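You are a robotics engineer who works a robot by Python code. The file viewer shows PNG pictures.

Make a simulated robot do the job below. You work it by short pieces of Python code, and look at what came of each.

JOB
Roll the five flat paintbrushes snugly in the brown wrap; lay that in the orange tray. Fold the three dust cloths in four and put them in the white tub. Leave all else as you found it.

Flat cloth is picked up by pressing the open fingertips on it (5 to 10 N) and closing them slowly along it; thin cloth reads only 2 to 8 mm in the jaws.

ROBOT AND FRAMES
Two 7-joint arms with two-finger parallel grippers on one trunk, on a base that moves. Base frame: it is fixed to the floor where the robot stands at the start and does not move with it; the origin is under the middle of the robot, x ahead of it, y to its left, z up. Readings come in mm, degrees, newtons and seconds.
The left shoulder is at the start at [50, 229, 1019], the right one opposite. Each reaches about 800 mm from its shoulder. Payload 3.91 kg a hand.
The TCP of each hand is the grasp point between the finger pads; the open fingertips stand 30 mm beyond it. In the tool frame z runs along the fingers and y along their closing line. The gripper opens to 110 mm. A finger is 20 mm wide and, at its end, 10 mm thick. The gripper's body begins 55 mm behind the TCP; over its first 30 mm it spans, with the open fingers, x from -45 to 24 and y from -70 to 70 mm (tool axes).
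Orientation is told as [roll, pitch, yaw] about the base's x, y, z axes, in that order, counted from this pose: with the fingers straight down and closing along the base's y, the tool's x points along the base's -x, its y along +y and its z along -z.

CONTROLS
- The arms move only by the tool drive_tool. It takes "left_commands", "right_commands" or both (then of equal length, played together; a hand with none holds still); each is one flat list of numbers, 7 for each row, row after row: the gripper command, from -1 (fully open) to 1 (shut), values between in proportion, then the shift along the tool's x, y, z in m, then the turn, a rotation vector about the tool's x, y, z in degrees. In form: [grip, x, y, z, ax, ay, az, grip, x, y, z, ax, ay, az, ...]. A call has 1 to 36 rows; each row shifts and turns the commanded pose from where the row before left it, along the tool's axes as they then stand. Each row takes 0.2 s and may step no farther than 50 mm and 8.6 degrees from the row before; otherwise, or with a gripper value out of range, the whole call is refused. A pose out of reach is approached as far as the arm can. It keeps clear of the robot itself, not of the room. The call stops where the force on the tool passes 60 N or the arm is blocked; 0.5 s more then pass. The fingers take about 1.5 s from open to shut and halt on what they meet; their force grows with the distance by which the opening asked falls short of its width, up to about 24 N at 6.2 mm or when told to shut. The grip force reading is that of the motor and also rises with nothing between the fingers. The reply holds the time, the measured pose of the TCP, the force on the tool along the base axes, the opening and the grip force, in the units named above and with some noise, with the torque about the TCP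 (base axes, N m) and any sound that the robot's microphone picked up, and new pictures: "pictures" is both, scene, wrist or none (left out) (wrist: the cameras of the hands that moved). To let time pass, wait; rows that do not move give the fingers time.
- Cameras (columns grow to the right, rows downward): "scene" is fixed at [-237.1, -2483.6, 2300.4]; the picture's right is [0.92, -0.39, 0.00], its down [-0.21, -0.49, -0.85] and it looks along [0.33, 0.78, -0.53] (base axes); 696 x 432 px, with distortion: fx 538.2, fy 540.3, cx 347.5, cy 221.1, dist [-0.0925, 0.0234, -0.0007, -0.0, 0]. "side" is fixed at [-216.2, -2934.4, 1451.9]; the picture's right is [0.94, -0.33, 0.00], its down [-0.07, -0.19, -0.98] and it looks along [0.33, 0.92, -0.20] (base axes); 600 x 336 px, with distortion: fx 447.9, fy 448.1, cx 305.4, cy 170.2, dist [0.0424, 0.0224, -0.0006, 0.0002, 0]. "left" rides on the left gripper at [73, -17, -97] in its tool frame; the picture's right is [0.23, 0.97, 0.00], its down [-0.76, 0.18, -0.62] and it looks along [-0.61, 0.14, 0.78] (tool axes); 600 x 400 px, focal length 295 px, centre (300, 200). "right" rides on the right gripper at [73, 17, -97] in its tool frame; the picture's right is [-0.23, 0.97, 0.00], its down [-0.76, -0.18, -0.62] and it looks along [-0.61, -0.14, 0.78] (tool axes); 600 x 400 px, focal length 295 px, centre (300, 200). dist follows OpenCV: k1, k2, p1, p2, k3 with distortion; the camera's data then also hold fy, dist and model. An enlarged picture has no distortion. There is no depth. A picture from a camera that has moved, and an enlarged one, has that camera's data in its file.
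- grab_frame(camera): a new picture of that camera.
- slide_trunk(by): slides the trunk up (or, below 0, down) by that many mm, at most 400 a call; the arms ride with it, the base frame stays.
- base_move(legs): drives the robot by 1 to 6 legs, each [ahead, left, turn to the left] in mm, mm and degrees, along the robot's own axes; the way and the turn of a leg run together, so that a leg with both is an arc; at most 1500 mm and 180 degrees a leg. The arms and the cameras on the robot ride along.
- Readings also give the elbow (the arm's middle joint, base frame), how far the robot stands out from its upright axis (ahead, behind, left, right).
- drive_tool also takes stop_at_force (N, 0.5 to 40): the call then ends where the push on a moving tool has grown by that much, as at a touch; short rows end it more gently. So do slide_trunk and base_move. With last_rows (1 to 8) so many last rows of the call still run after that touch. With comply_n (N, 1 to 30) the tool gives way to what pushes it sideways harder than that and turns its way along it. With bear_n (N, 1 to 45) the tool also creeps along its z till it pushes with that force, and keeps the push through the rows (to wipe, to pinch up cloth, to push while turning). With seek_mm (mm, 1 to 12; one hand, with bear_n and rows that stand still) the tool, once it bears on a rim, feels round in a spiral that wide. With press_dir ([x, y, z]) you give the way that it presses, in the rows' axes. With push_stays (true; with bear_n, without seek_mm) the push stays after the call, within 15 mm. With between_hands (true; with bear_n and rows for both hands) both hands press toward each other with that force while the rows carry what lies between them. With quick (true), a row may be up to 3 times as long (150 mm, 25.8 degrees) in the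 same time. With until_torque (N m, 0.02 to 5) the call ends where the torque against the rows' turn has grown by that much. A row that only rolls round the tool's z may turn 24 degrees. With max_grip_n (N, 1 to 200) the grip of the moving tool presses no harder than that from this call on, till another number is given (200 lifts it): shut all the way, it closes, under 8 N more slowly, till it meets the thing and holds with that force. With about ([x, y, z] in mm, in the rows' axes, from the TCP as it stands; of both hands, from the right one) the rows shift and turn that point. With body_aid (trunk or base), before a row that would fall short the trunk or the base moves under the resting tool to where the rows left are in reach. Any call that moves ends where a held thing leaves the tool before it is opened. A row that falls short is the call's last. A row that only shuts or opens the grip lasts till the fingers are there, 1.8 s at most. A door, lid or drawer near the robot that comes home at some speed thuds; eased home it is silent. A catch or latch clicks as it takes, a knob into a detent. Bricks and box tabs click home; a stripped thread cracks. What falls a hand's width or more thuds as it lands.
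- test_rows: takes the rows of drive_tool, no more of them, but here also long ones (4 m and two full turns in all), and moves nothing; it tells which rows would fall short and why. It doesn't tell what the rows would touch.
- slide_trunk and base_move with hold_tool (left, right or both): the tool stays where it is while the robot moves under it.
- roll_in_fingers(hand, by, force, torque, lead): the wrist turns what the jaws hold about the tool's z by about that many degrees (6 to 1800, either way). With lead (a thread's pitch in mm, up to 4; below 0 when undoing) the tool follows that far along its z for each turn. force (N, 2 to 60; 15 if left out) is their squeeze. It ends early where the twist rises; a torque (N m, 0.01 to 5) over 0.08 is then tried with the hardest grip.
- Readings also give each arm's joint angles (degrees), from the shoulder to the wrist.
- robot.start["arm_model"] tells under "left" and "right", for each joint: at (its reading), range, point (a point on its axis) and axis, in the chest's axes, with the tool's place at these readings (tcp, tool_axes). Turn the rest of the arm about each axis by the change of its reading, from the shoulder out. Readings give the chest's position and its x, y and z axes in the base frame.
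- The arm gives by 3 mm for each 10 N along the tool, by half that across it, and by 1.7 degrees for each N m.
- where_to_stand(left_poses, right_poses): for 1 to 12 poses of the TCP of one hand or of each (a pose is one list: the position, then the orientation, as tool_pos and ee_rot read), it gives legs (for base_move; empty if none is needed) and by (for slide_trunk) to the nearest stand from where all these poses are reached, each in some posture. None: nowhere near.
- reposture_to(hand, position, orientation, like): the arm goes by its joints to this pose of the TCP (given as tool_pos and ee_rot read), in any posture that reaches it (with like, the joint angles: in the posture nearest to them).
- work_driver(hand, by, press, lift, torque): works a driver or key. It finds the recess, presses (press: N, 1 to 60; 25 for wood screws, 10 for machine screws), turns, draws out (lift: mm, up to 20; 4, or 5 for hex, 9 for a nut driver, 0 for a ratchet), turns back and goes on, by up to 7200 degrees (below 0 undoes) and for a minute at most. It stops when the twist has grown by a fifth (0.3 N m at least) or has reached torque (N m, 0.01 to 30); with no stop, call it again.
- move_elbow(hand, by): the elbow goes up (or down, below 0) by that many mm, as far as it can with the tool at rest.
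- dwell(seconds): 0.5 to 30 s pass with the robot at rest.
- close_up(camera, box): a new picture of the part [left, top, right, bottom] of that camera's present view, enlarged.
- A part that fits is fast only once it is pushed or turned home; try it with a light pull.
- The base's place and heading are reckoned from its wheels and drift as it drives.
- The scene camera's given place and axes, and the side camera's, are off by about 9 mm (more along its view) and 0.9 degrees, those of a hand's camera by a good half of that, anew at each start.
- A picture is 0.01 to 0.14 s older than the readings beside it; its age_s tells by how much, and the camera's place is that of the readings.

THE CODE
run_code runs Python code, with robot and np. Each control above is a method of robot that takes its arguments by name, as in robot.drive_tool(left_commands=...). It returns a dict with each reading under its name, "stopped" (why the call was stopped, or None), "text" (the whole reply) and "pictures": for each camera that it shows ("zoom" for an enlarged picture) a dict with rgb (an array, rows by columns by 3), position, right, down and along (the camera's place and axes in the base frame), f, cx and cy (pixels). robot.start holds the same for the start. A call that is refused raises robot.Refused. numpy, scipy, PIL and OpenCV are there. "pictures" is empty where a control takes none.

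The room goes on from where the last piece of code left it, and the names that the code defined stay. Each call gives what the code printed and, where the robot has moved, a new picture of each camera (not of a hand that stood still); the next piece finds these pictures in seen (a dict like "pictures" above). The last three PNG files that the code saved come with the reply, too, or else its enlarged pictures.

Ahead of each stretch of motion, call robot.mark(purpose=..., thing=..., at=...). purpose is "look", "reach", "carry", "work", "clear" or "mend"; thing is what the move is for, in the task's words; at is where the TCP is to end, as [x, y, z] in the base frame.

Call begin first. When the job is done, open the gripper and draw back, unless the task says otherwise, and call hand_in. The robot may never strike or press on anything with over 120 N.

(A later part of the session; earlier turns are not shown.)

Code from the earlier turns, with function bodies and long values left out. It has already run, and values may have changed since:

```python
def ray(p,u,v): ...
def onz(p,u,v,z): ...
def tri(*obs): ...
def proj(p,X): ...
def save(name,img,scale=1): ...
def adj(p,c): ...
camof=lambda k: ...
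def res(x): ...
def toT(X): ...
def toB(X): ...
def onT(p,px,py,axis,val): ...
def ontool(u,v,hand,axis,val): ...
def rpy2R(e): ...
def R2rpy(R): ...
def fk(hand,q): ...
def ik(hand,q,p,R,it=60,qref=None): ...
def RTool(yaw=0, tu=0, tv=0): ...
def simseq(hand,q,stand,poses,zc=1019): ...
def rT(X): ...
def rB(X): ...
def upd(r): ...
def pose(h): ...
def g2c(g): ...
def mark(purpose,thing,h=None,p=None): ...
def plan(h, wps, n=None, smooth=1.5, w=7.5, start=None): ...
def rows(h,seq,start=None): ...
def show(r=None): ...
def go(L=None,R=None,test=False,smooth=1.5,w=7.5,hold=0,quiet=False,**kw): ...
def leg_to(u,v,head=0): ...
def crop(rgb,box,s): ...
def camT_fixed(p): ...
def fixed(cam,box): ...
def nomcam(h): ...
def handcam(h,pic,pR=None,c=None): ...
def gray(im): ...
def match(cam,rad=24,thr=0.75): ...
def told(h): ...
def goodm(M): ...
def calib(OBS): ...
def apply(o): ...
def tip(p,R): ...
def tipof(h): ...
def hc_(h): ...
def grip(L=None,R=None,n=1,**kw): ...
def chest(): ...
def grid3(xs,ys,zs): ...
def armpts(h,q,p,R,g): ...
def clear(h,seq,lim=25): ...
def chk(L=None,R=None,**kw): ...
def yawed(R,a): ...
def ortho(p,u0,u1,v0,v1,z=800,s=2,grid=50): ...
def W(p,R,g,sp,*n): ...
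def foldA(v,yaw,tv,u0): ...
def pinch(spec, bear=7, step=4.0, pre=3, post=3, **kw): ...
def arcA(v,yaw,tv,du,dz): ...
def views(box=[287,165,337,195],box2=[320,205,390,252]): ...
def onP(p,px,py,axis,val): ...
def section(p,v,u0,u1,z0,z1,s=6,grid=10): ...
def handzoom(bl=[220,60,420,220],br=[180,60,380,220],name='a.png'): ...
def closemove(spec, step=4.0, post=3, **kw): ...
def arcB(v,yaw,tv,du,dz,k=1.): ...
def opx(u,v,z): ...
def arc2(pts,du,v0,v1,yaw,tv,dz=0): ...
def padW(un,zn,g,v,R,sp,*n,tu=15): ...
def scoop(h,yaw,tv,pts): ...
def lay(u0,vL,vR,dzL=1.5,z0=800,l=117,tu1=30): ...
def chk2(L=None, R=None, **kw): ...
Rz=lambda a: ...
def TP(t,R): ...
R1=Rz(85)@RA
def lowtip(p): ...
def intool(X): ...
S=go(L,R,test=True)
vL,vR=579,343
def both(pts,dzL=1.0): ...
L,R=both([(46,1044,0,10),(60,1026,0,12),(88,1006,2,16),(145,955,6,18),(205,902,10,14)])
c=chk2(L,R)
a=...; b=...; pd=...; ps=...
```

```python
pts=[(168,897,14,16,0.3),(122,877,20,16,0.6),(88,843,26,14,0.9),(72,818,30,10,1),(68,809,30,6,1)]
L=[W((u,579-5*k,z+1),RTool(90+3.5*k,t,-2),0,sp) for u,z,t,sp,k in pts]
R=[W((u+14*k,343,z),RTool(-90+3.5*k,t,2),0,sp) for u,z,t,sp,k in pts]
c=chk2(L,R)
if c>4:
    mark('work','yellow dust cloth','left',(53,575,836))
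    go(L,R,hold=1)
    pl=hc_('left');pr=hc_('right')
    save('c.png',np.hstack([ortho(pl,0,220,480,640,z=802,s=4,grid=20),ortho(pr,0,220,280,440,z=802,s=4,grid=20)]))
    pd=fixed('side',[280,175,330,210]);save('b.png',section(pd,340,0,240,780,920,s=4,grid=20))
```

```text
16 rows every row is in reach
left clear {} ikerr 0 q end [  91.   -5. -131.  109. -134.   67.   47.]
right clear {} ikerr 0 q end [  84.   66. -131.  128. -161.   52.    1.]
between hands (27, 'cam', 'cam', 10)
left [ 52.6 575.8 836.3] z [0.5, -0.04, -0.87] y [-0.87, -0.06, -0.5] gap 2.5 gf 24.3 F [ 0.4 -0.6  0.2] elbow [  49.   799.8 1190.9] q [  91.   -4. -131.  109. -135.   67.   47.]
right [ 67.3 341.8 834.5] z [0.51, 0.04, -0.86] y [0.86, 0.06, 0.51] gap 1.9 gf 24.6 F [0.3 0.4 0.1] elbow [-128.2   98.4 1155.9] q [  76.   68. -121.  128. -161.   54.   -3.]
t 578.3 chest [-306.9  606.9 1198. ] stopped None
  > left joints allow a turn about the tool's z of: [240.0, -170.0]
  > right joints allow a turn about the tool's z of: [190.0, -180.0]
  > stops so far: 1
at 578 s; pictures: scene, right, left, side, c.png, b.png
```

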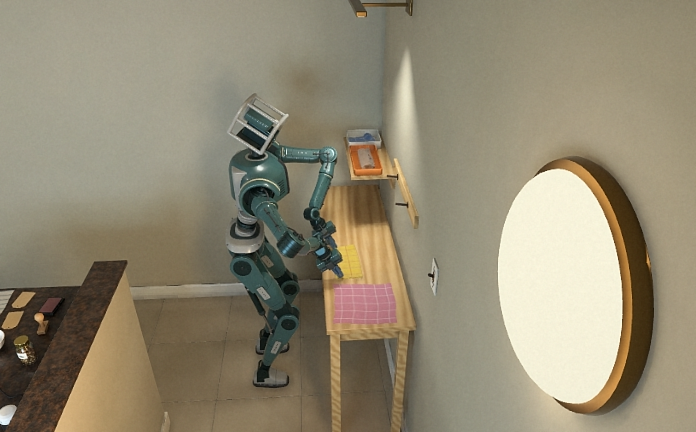

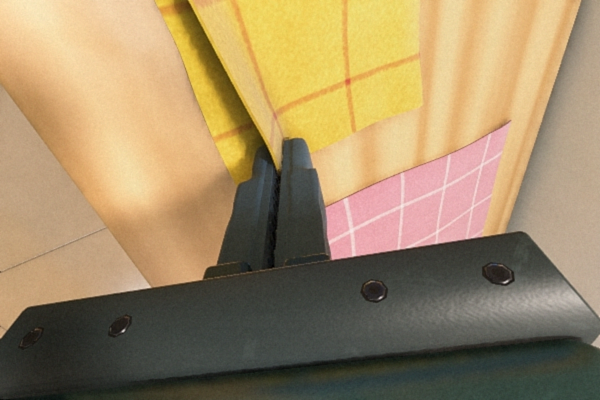

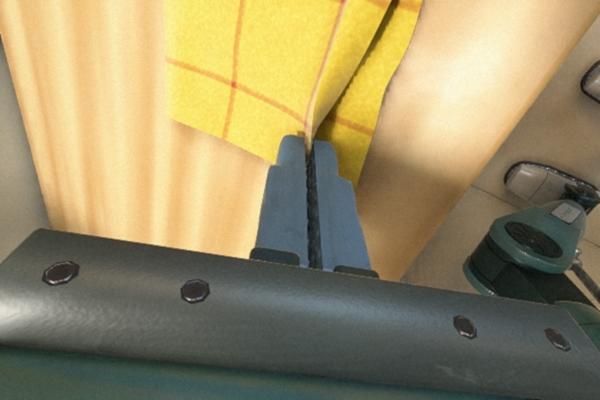

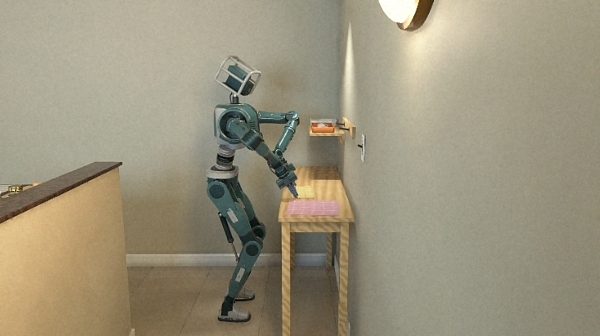

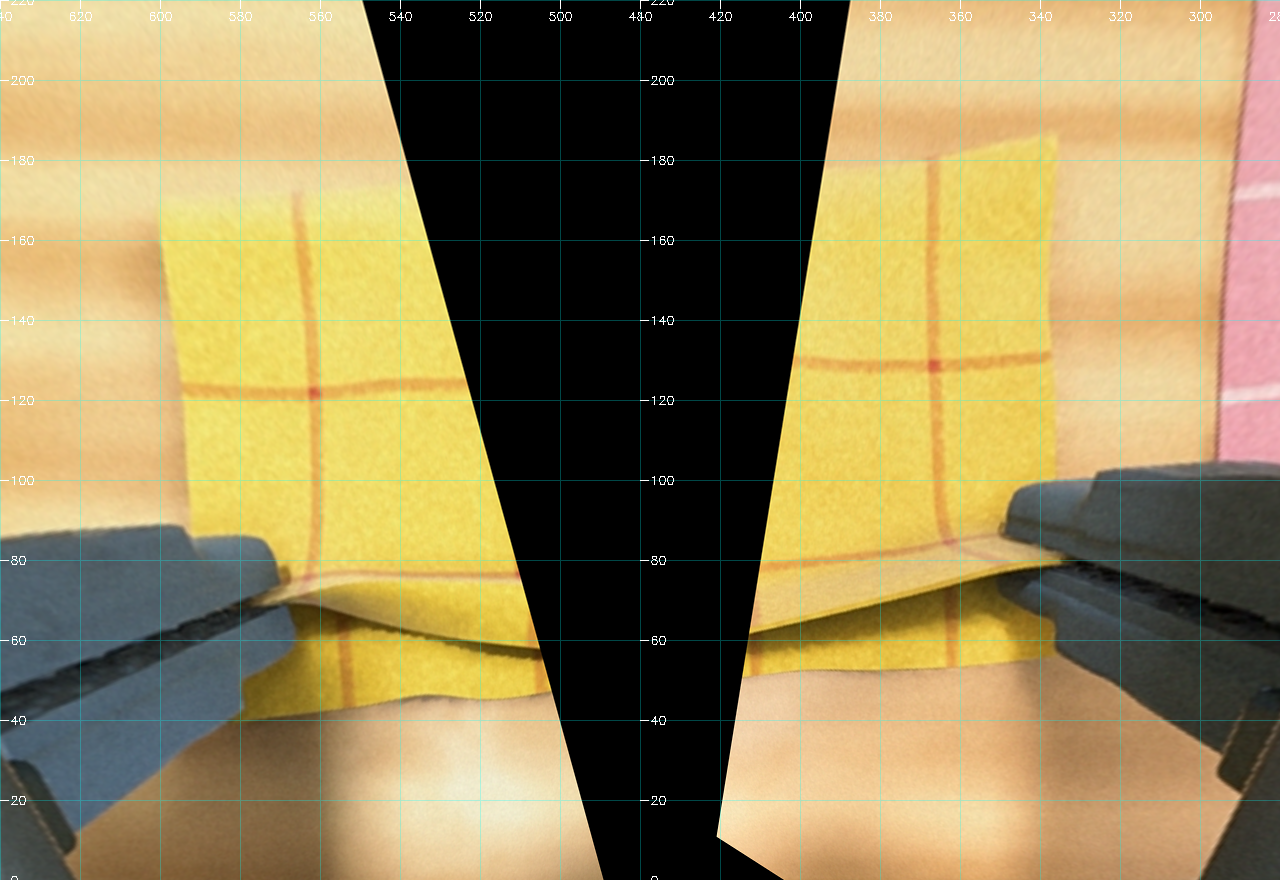

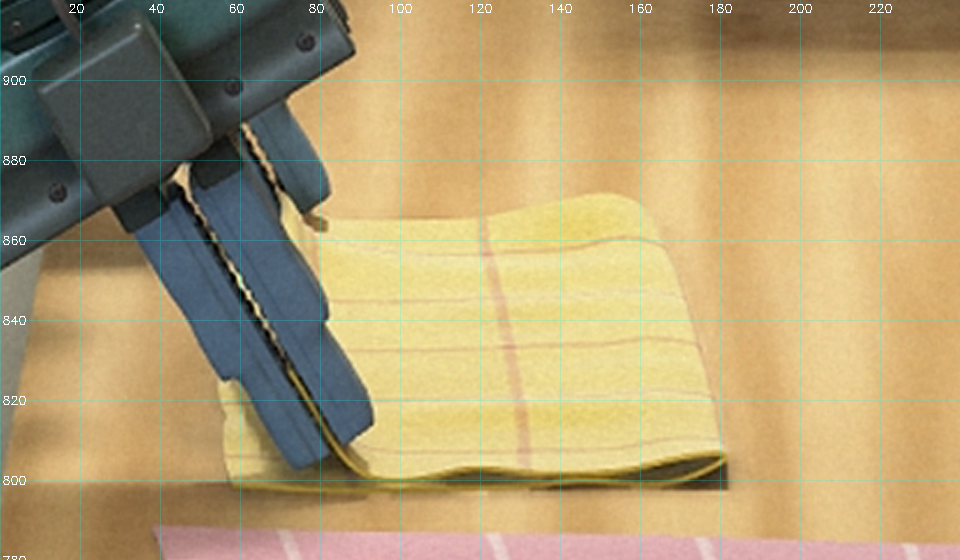

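```python
mark('clear','yellow dust cloth','left',(30,575,865))
RL_=RTool(93.5,30,-2);RR2=RTool(-86.5,30,2)
L=[W((67,574,814),RL_,16,8,2),W((46,573,814),RL_,20,9),W((34,573,840),RL_,22,14)]
R=[W((81,343,813),RR2,16,8,2),W((60,342,813),RR2,20,9),W((48,341,839),RR2,22,14)]
L2=[W((55,545,885),RTool(60,16,-1),36,26),W((100,490,880),RTool(15,3,0),58,24),W((112,474,862),RTool(3.5,0,0),62,14)]
R2=[W((30,300,880),RTool(-88,18,2),28,26),W((0,230,900),RTool(-90,6,2),31,26)]
c=chk2(L,R,smooth=1.0)
if c>4:
    go(L,R,smooth=1.0,quiet=True)
    pl=hc_('left');pr=hc_('right')
    save('c.png',np.hstack([ortho(pl,0,220,480,640,z=802,s=4,grid=20),ortho(pr,0,220,280,440,z=802,s=4,grid=20)]))
    ps=fixed('scene',[320,235,385,290]);save('a.png',ortho(ps,0,240,300,640,z=802,s=3,grid=20))
    chk2(L2,R2)
```

```text
8 rows every row is in reach
left clear {} ikerr 0 q end [  94.   -6. -128.  117. -132.   73.   50.]
right clear {} ikerr 0 q end [  78.   75. -122.  137. -160.   58.   -5.]
between hands (27, 'cam', 'cam', 2)
15 rows every row is in reach
left clear {} ikerr 0 q end [  91.  -14. -115.   68.  -79.   67.  -98.]
right clear {} ikerr 0 q end [  95.   98. -112.  131. -104.   72.  -54.]
between hands (24, 'cam', 'cam', 2)
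at 580 s; pictures: scene, right, left, side, c.png, a.png
```

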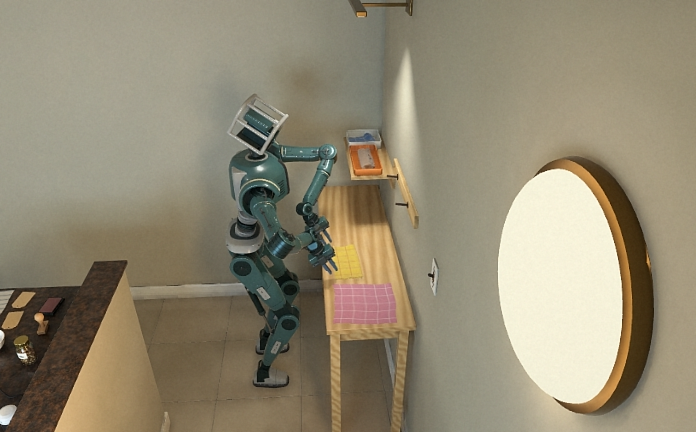

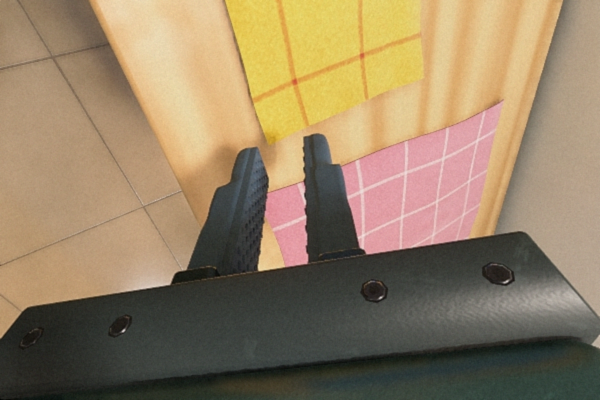

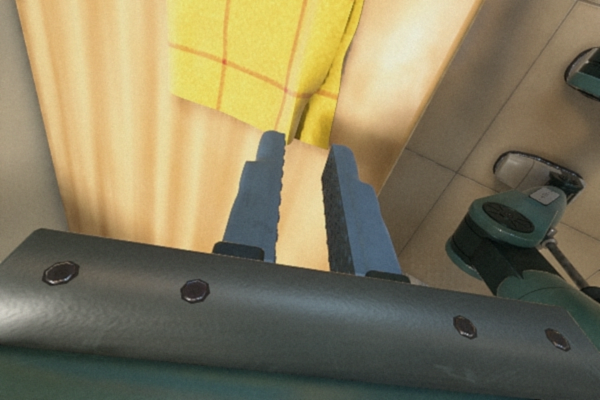

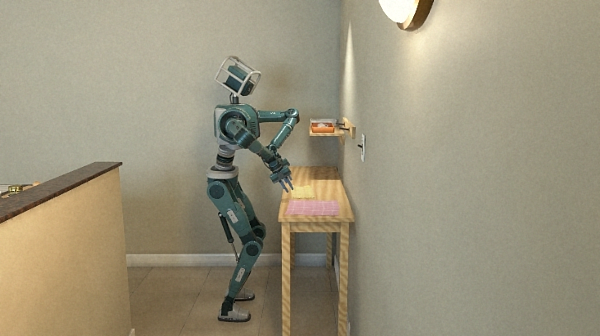

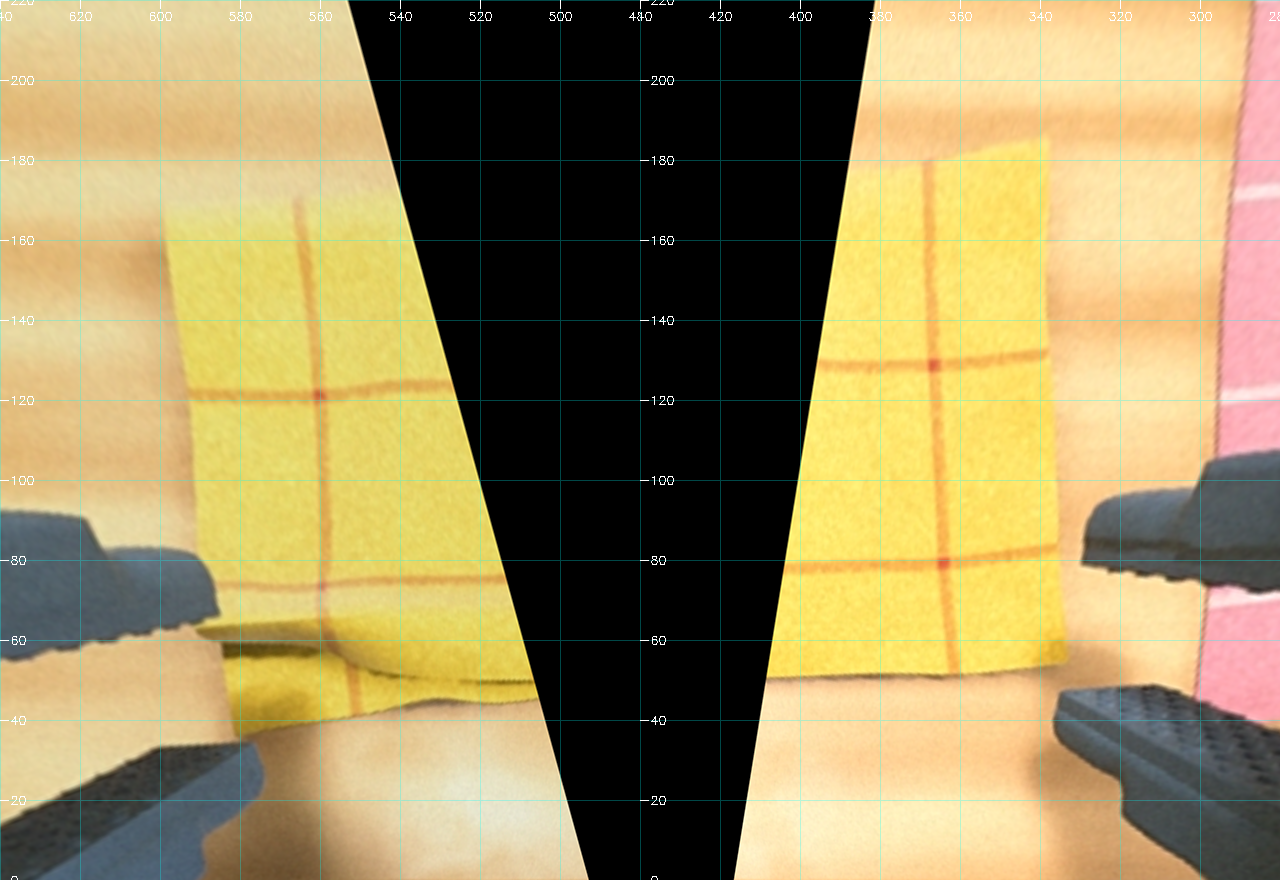

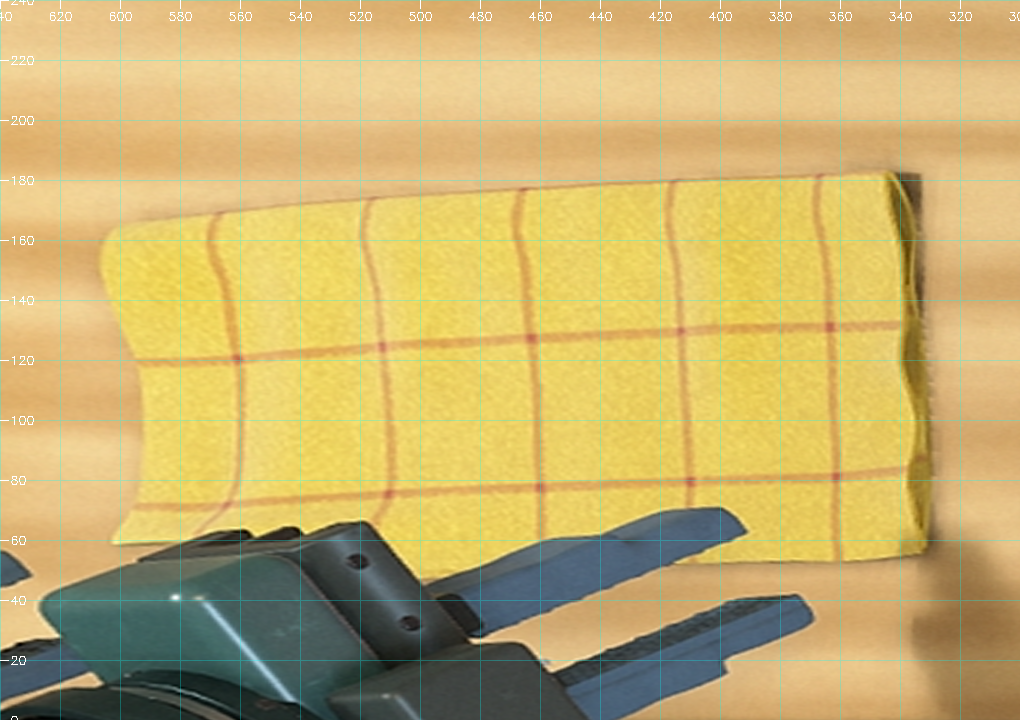

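```python
L2=[W((55,545,885),RTool(60,16,-1),36,26),W((102,490,872),RTool(15,3,0),58,24),W((117,472,835),RTool(3.5,0,0),62,18),W((117,472,807),RTool(3.5,0,0),62,10)]
R2=[W((30,300,880),RTool(-88,18,2),28,26),W((0,230,900),RTool(-90,6,2),31,26)]
if chk2(L2,R2)>4:
    mark('reach','yellow dust cloth','left',(117,472,832))
    go(L2,R2,hold=1)
    pl=hc_('left');save('c.png',ortho(pl,20,220,340,600,z=802,s=4,grid=20))
```

```text
18 rows every row is in reach
left clear {} ikerr 0 q end [  84.  -17. -118.   60.  -82.   64. -101.]
right clear {} ikerr 0 q end [  95.   98. -112.  131. -104.   72.  -54.]
between hands (21, 'cam', 'cam', 2)
left [116.6 472.9 836.4] z [-0.0, 0.0, -1.0] y [-0.06, 1.0, 0.0] gap 60.5 gf 0.1 F [ 0.6 -0.6  0.5] elbow [  31.1  736.6 1147.9] q [  82.  -16. -116.   60.  -84.   66. -101.]
right [ -3.5 229.  929.7] z [0.11, 0.03, -0.99] y [0.99, 0.0, 0.11] gap 29.4 gf 0.1 F [0.5 0.3 0. ] elbow [-273.2   68.3 1192.1] q [  91.   97. -109.  131. -104.   71.  -54.]
t 584.4 chest [-306.9  606.8 1198.5] stopped None
  > left joints allow a turn about the tool's z of: [70.0, -270.0]
  > right joints allow a turn about the tool's z of: [220.0, -110.0]
  > stops so far: 1
at 584 s; pictures: scene, right, left, side, c.png
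```

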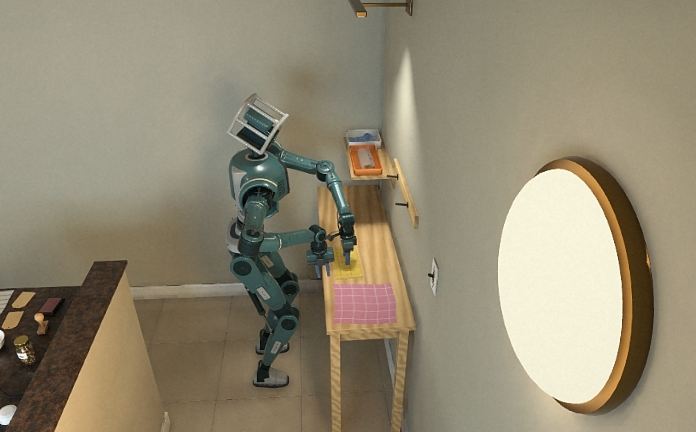

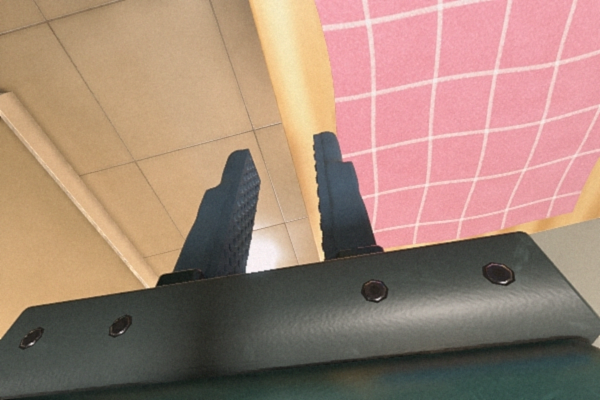

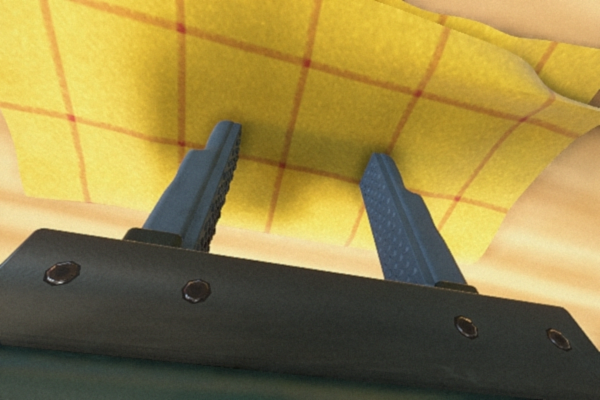

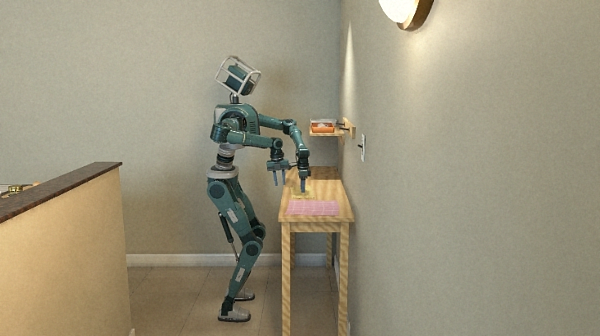

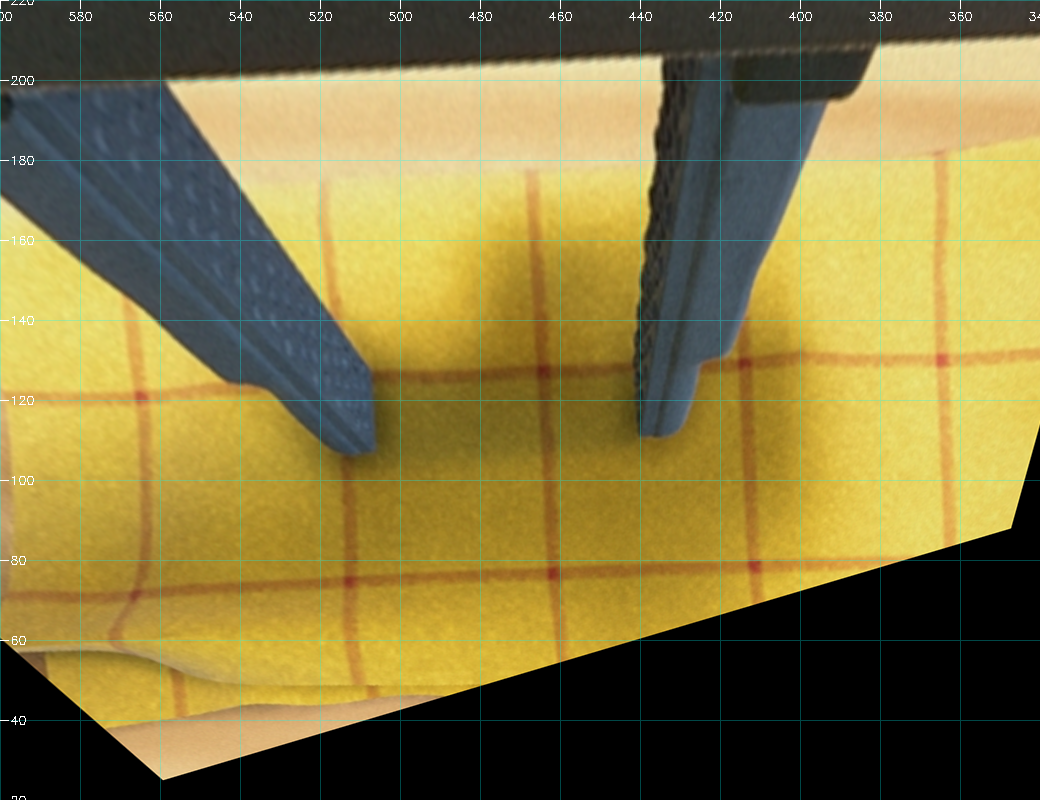

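```python
mark('work','yellow dust cloth','left',(117,472,831))
pinch({'left':None},bear=10,step=3.4,max_grip_n=20,pre=3,post=2)
pl=hc_('left');save('b.png',pl['rgb'],2)
ps=fixed('scene',[320,235,385,290]);save('a.png',ortho(ps,0,240,300,640,z=802,s=3,grid=20))
```

```text
left [116.9 472.3 831.6] z [0.0, -0.0, -1.0] y [-0.06, 1.0, -0.0] gap 8.7 gf 19.6 F [-0.5 -0.6  8.8] elbow [  29.6  735.2 1144.8] q [  81.  -16. -116.   59.  -85.   65. -101.]
right [ -4.  229.3 930.1] z [0.11, 0.03, -0.99] y [0.99, 0.0, 0.11] gap 29.4 gf 0.1 F [ 0.6 -0.1  0.3] elbow [-273.2   68.3 1192.1] q [  91.   97. -109.  131. -104.   71.  -54.]
t 589.2 chest [-307.7  607.  1198.6] stopped None
  > left joints allow a turn about the tool's z of: [70.0, -270.0]
  > stops so far: 1
left tip [116.9 472.2 801.6]
at 589 s; pictures: scene, left, side, b.png, a.png
```

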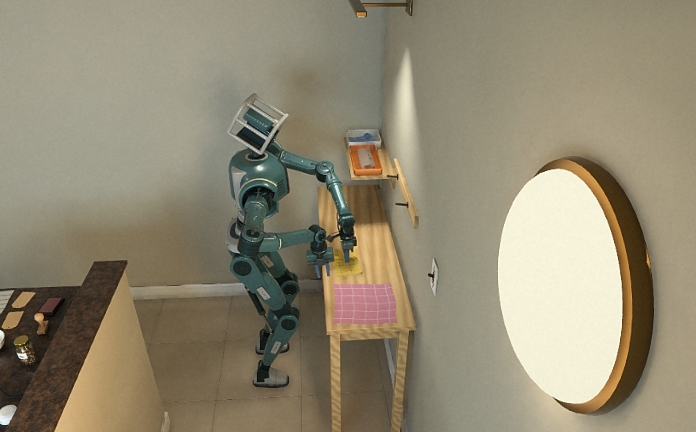

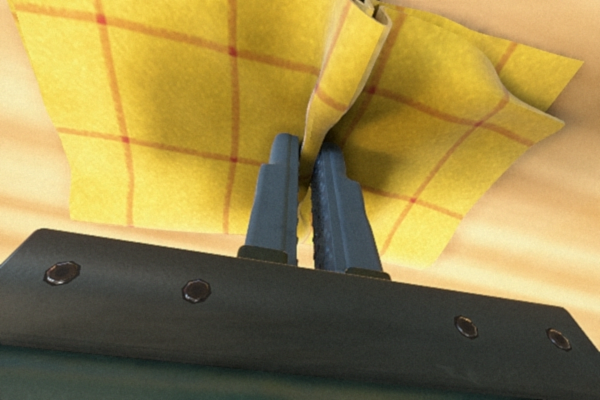

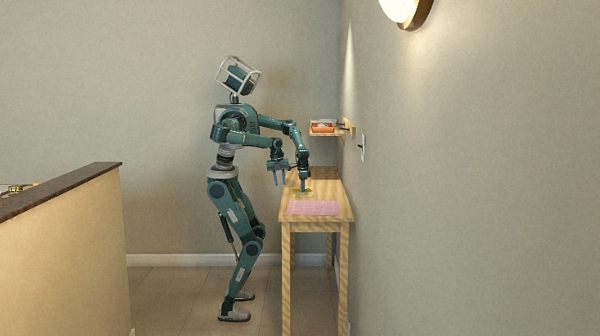

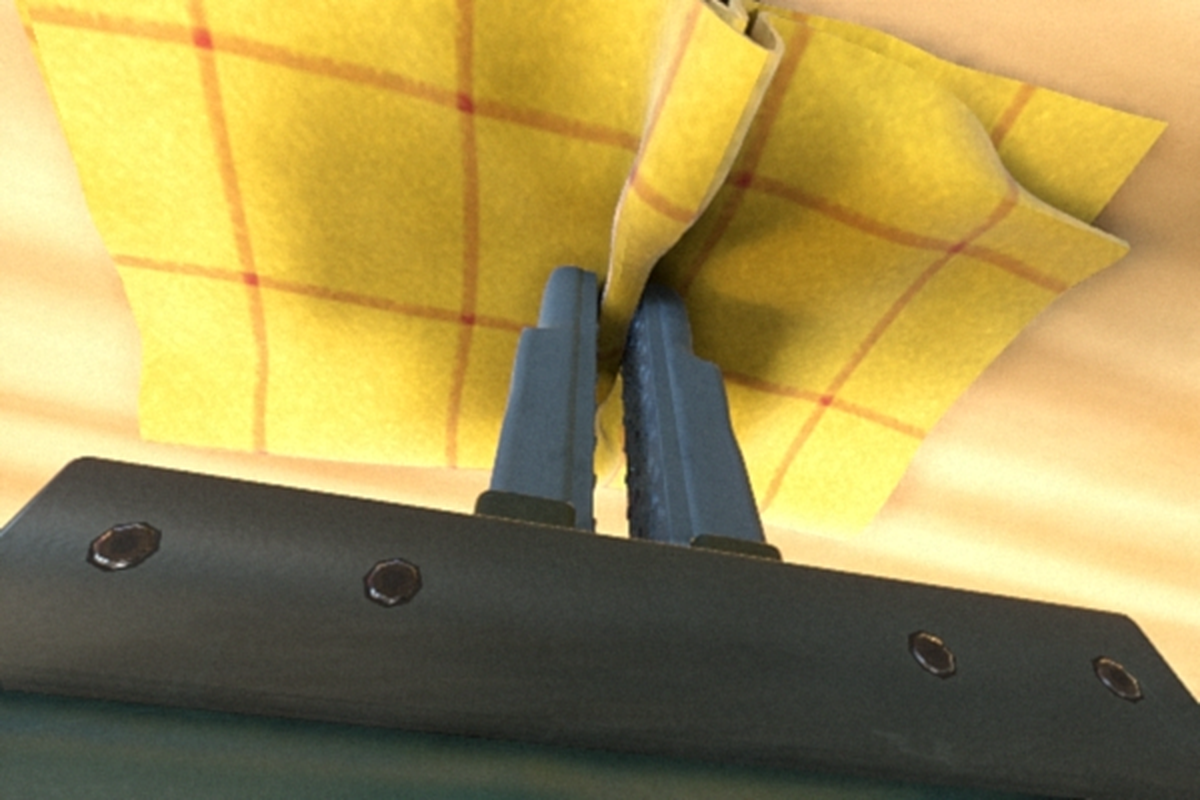

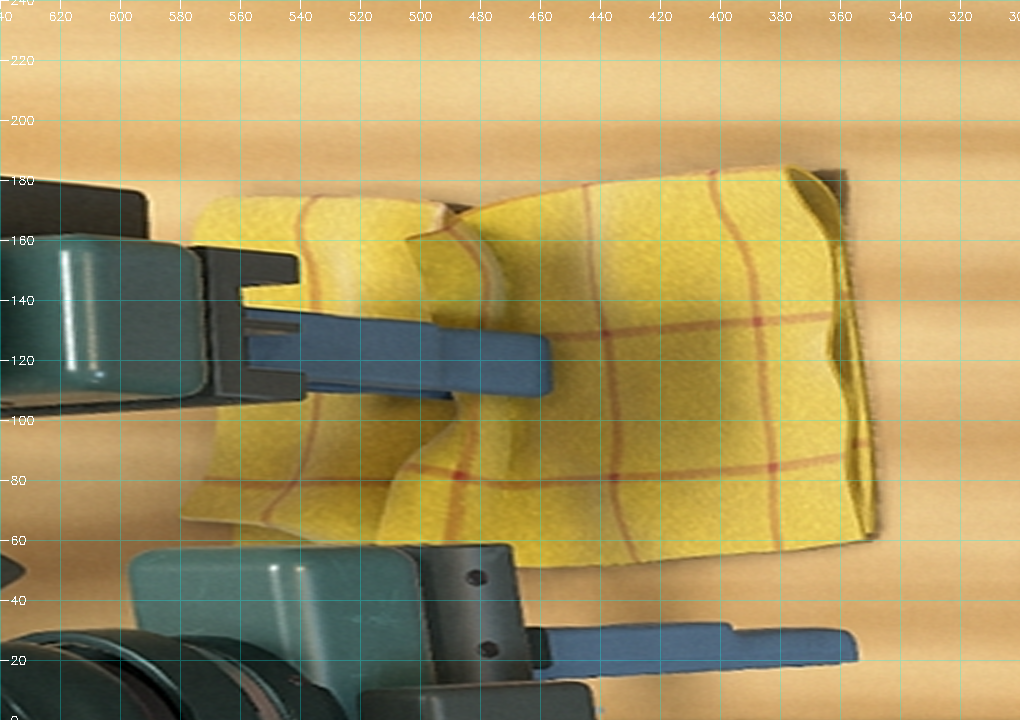

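```python
L=[W((117,472,830),RTool(3.5,0,0),0,10),W((112,480,960),RTool(6,0,0),0,26),W((70,640,1110),RTool(35,0,0),0,40),W((55,790,1220),RTool(60,0,0),0,40),W((70,1000,1265),RTool(85,2,0),0,40),W((108,1146,1246),RTool(90,3,0),0,24)]
c=chk2(L)
if c>10:
    mark('carry','yellow dust cloth','left',(106,1146,1276))
    go(L,hold=3,max_grip_n=22)
    ps=fixed('scene',[320,95,385,160]);pd=fixed('side',[285,90,340,145])
    a=section(pd,1146,20,360,1070,1330,s=2.5,grid=20);b=section(ps,1146,20,360,1070,1330,s=2.5,grid=20)
    save('a.png',np.hstack([a,b]))
    pl=hc_('left');save('b.png',pl['rgb'],2)
```

```text
32 rows every row is in reach
left clear {} ikerr 0 q end [ 146.   63. -123.   62.  -77.  114.  -95.]
left [ 105.5 1144.7 1273.4] z [0.05, 0.01, -1.0] y [-1.0, 0.0, -0.05] gap 2.5 gf 4.8 F [ 0.5 -0.9  0. ] elbow [-167.7 1105.4 1324.9] q [ 148.   63. -126.   63.  -76.  113.  -95.]
right [ -3.6 229.1 929.9] z [0.11, 0.03, -0.99] y [0.99, 0.0, 0.11] gap 29.4 gf 0.1 F [ 0.  -0.1 -0.1] elbow [-273.2   68.2 1191.1] q [  91.   98. -109.  131. -104.   71.  -54.]
t 596.2 chest [-307.1  606.7 1198.1] stopped None
  > left joints allow a turn about the tool's z of: [70.0, -270.0]
  > stops so far: 1
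at 597 s; pictures: scene, left, side, a.png, b.png
```

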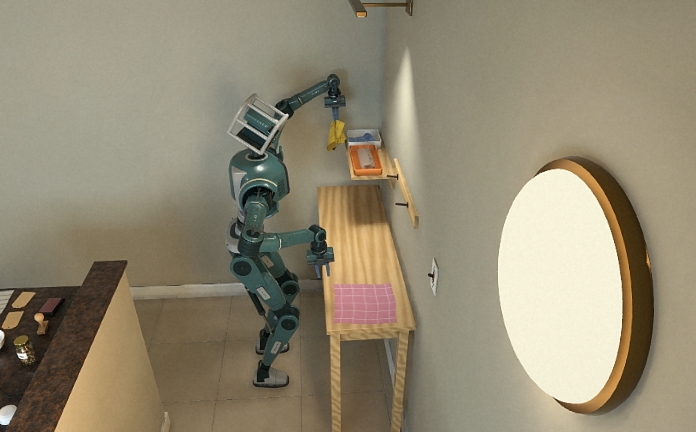

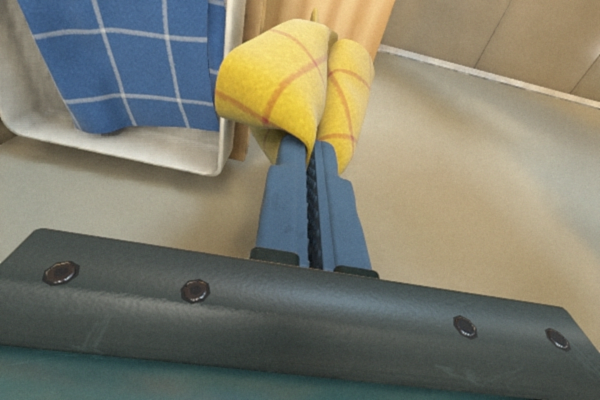

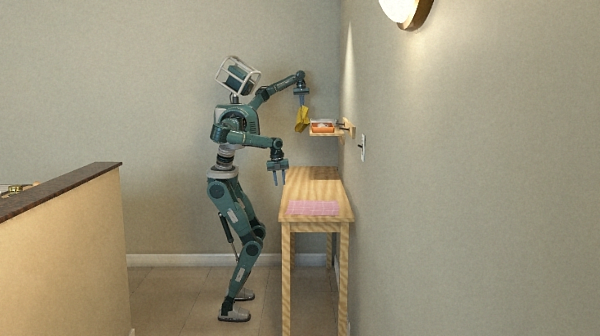

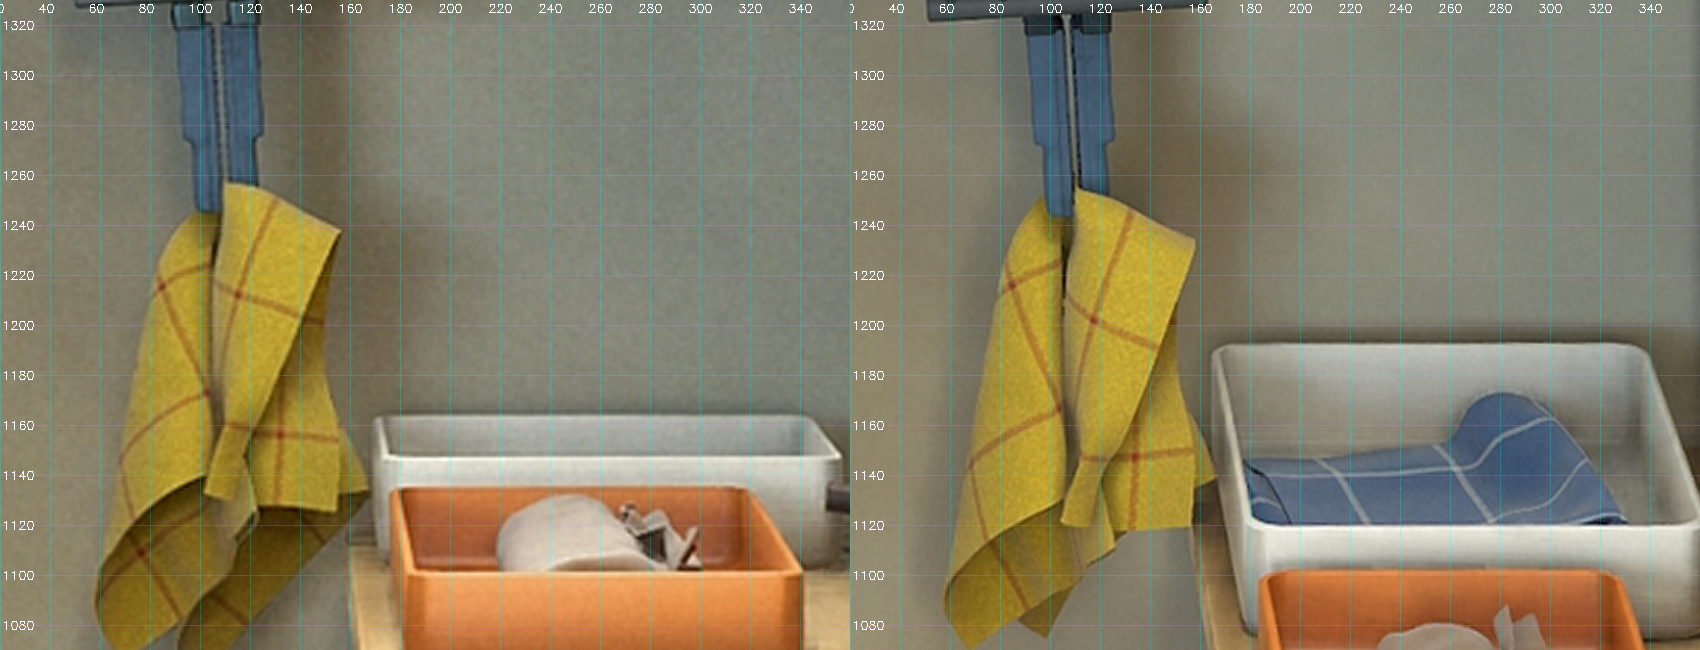

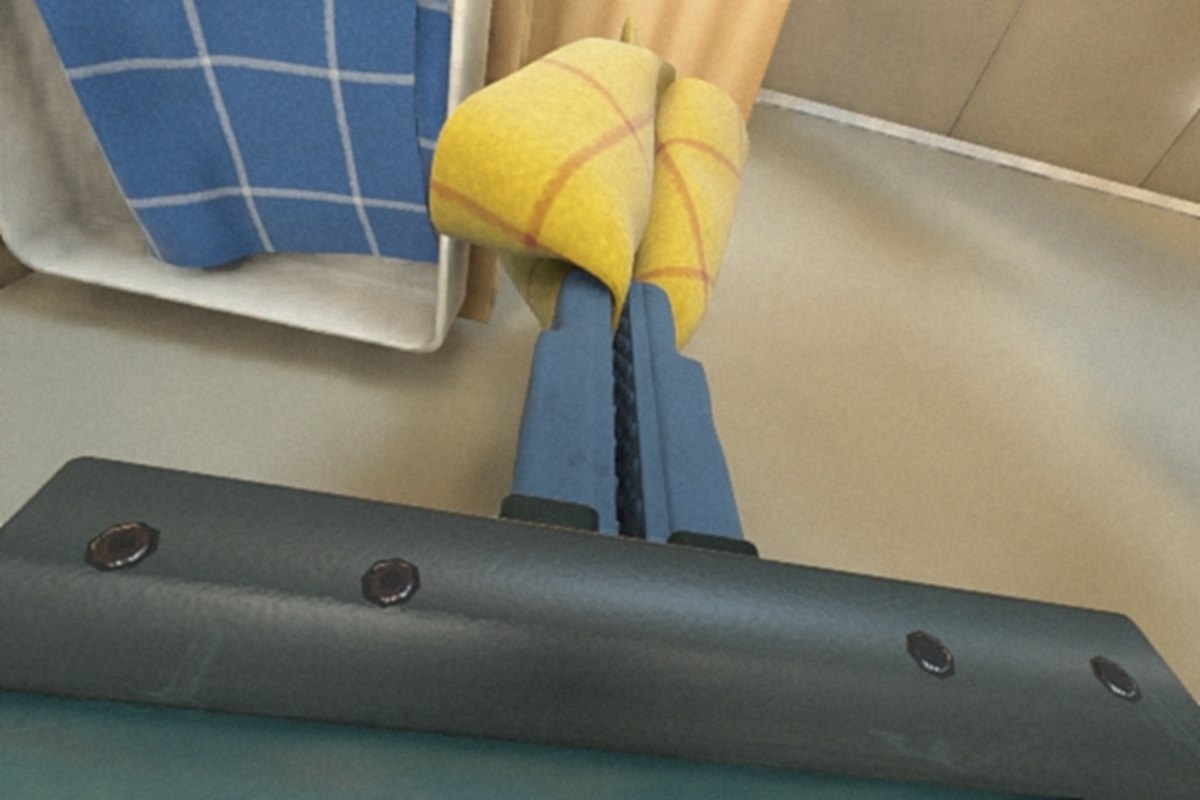

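```python
ps=fixed('scene',[322,116,356,154]);pd=fixed('side',[290,102,318,136])
save('a.png',ps['rgb'],2);save('b.png',pd['rgb'],2.6)
zl=robot.close_up(camera='left',box=[200,0,400,180])['pictures']['zoom'];pl=handcam('left',zl);save('c.png',pl['rgb'],2)
```

```text
at 597 s; pictures: a.png, b.png, c.png
```

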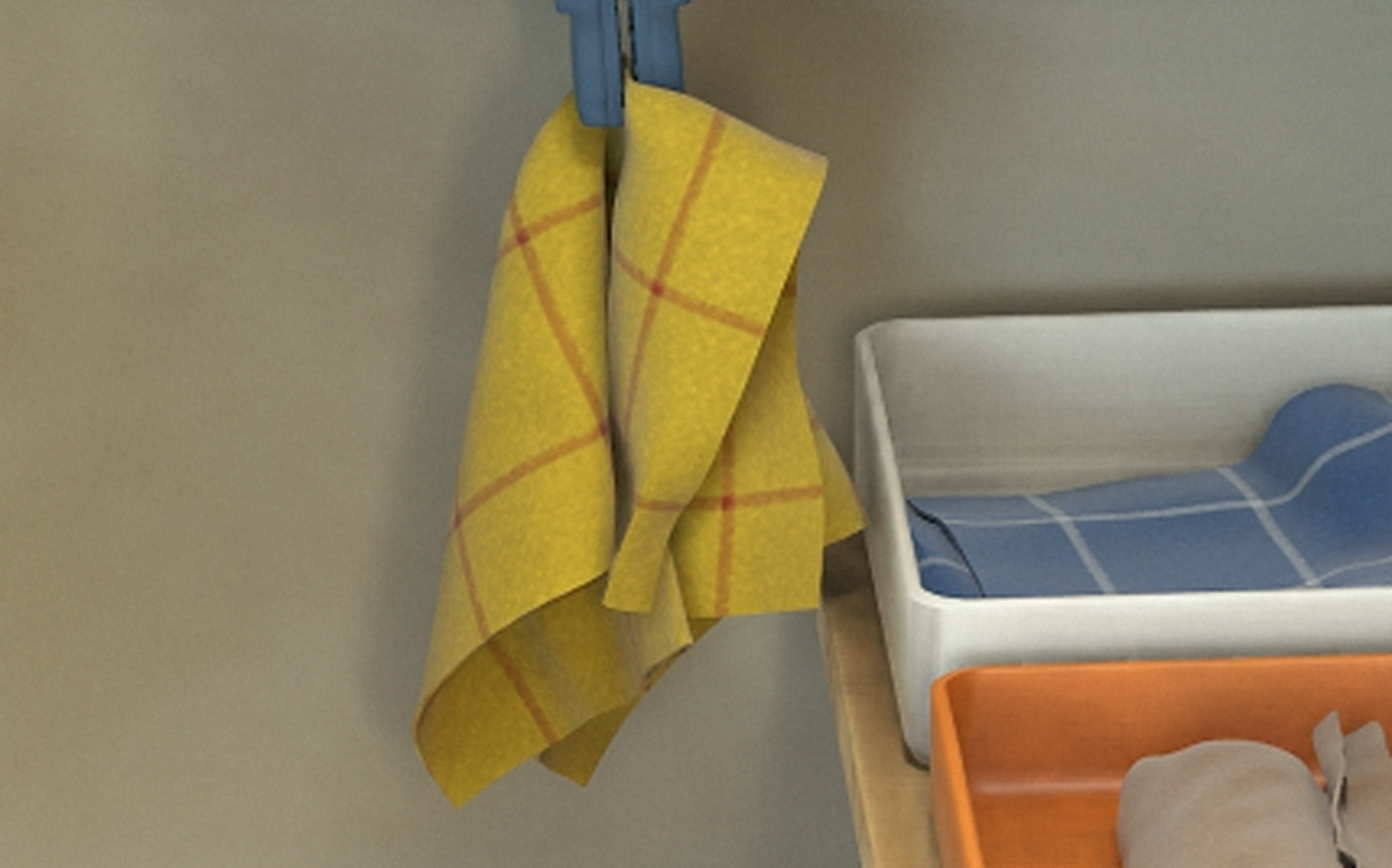

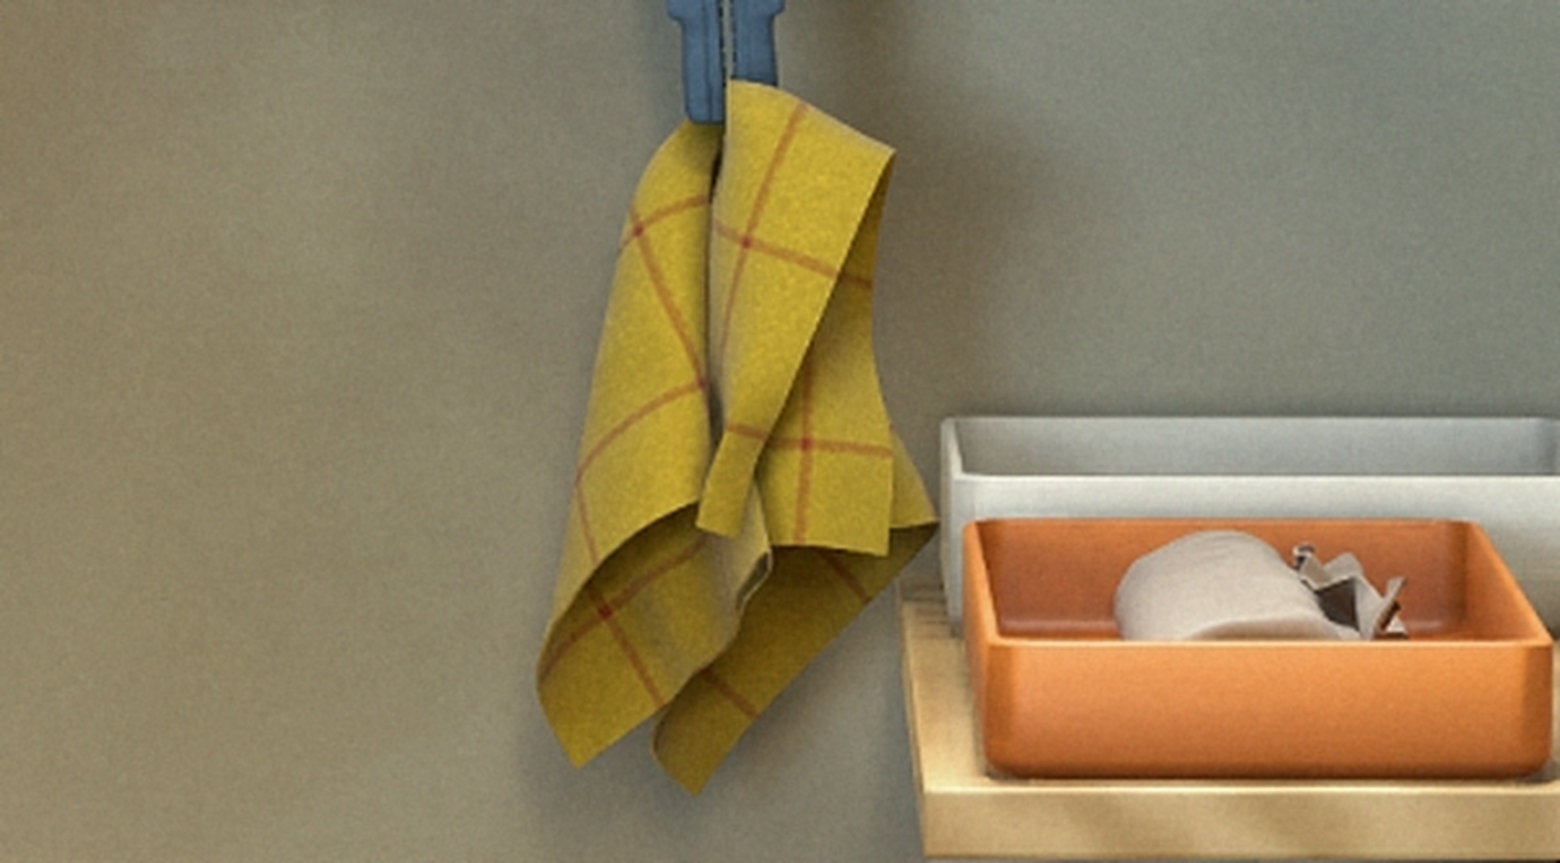

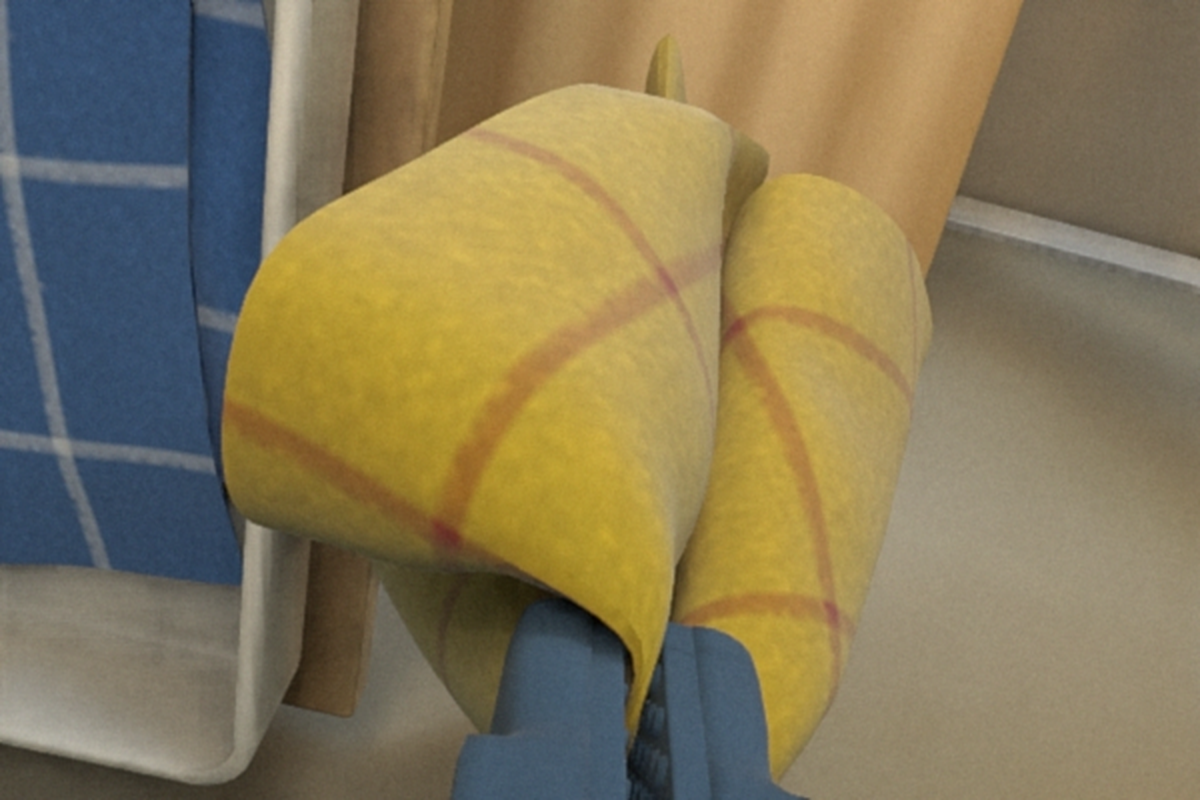

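```python
tA=tipof('left');RA=pose('left')[1]
pts={'B':((818,607),(887,555)),'P1':((727,501),(806,444)),'E1':((722,615),(800,542)),'A1':((821,491),(891,453)),'lobe':((863,527),(937,521)),'A':((652,611),(733,537)),'A2':((603,606),(697,527)),'C1':((458,807),(578,768)),'C2':((587,786),(697,793)),'apex':((826,160),(894,151))}
rel={}
for k,(a,b) in pts.items():
    X,e=tri((ps,a[0]/2-.25,a[1]/2-.25),(pd,b[0]/2.6-.3,b[1]/2.6-.3));rel[k]=X-tA;print(k,np.round(X-tA,1),e)
R1=Rz(-90)@RA;t1=np.array([135,590,1050.])
Bp=t1+Rz(-90)@rel['B'];print(Bp,t1+Rz(-90)@rel['E1'],t1+Rz(-90)@rel['lobe'],t1+Rz(-90)@rel['A'])
L=[W((70,1040,1240),Rz(-8)@RA,0,36),W((55,820,1190),Rz(-40)@RA,0,40),W((95,660,1100),Rz(-72)@RA,0,34),W(t1,R1,0,20)]
chk2(L)
```

```text
B [  47.5  -18.  -116.3] [0.1, 0.1]
P1 [ 24.9 -26.5 -84.7] [0.0, 0.0]
E1 [  23.3  -33.1 -111.2] [0.1, 0.1]
A1 [ 48.6 -13.  -88.4] [0.1, 0.1]
lobe [  61.5   16.6 -110.3] [0.6, 0.6]
A [   5.6  -33.4 -109.7] [0.8, 0.8]
A2 [  -5.4  -35.6 -107. ] [0.2, 0.2]
C1 [ -38.9   13.5 -179.9] [0.1, 0.1]
C2 [  -5.4   49.5 -191.3] [0.1, 0.1]
apex [ 49.4 -12.   -5. ] [0.3, 0.3]
[117.  542.5 933.7] [101.9 566.7 938.8] [151.6 528.5 939.7] [101.6 584.4 940.3]
21 rows every row is in reach
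left clear {} ikerr 0 q end [ 112.   12. -105.   89.  -68.   78. -108.]
at 597 s; pictures: scene, side
```

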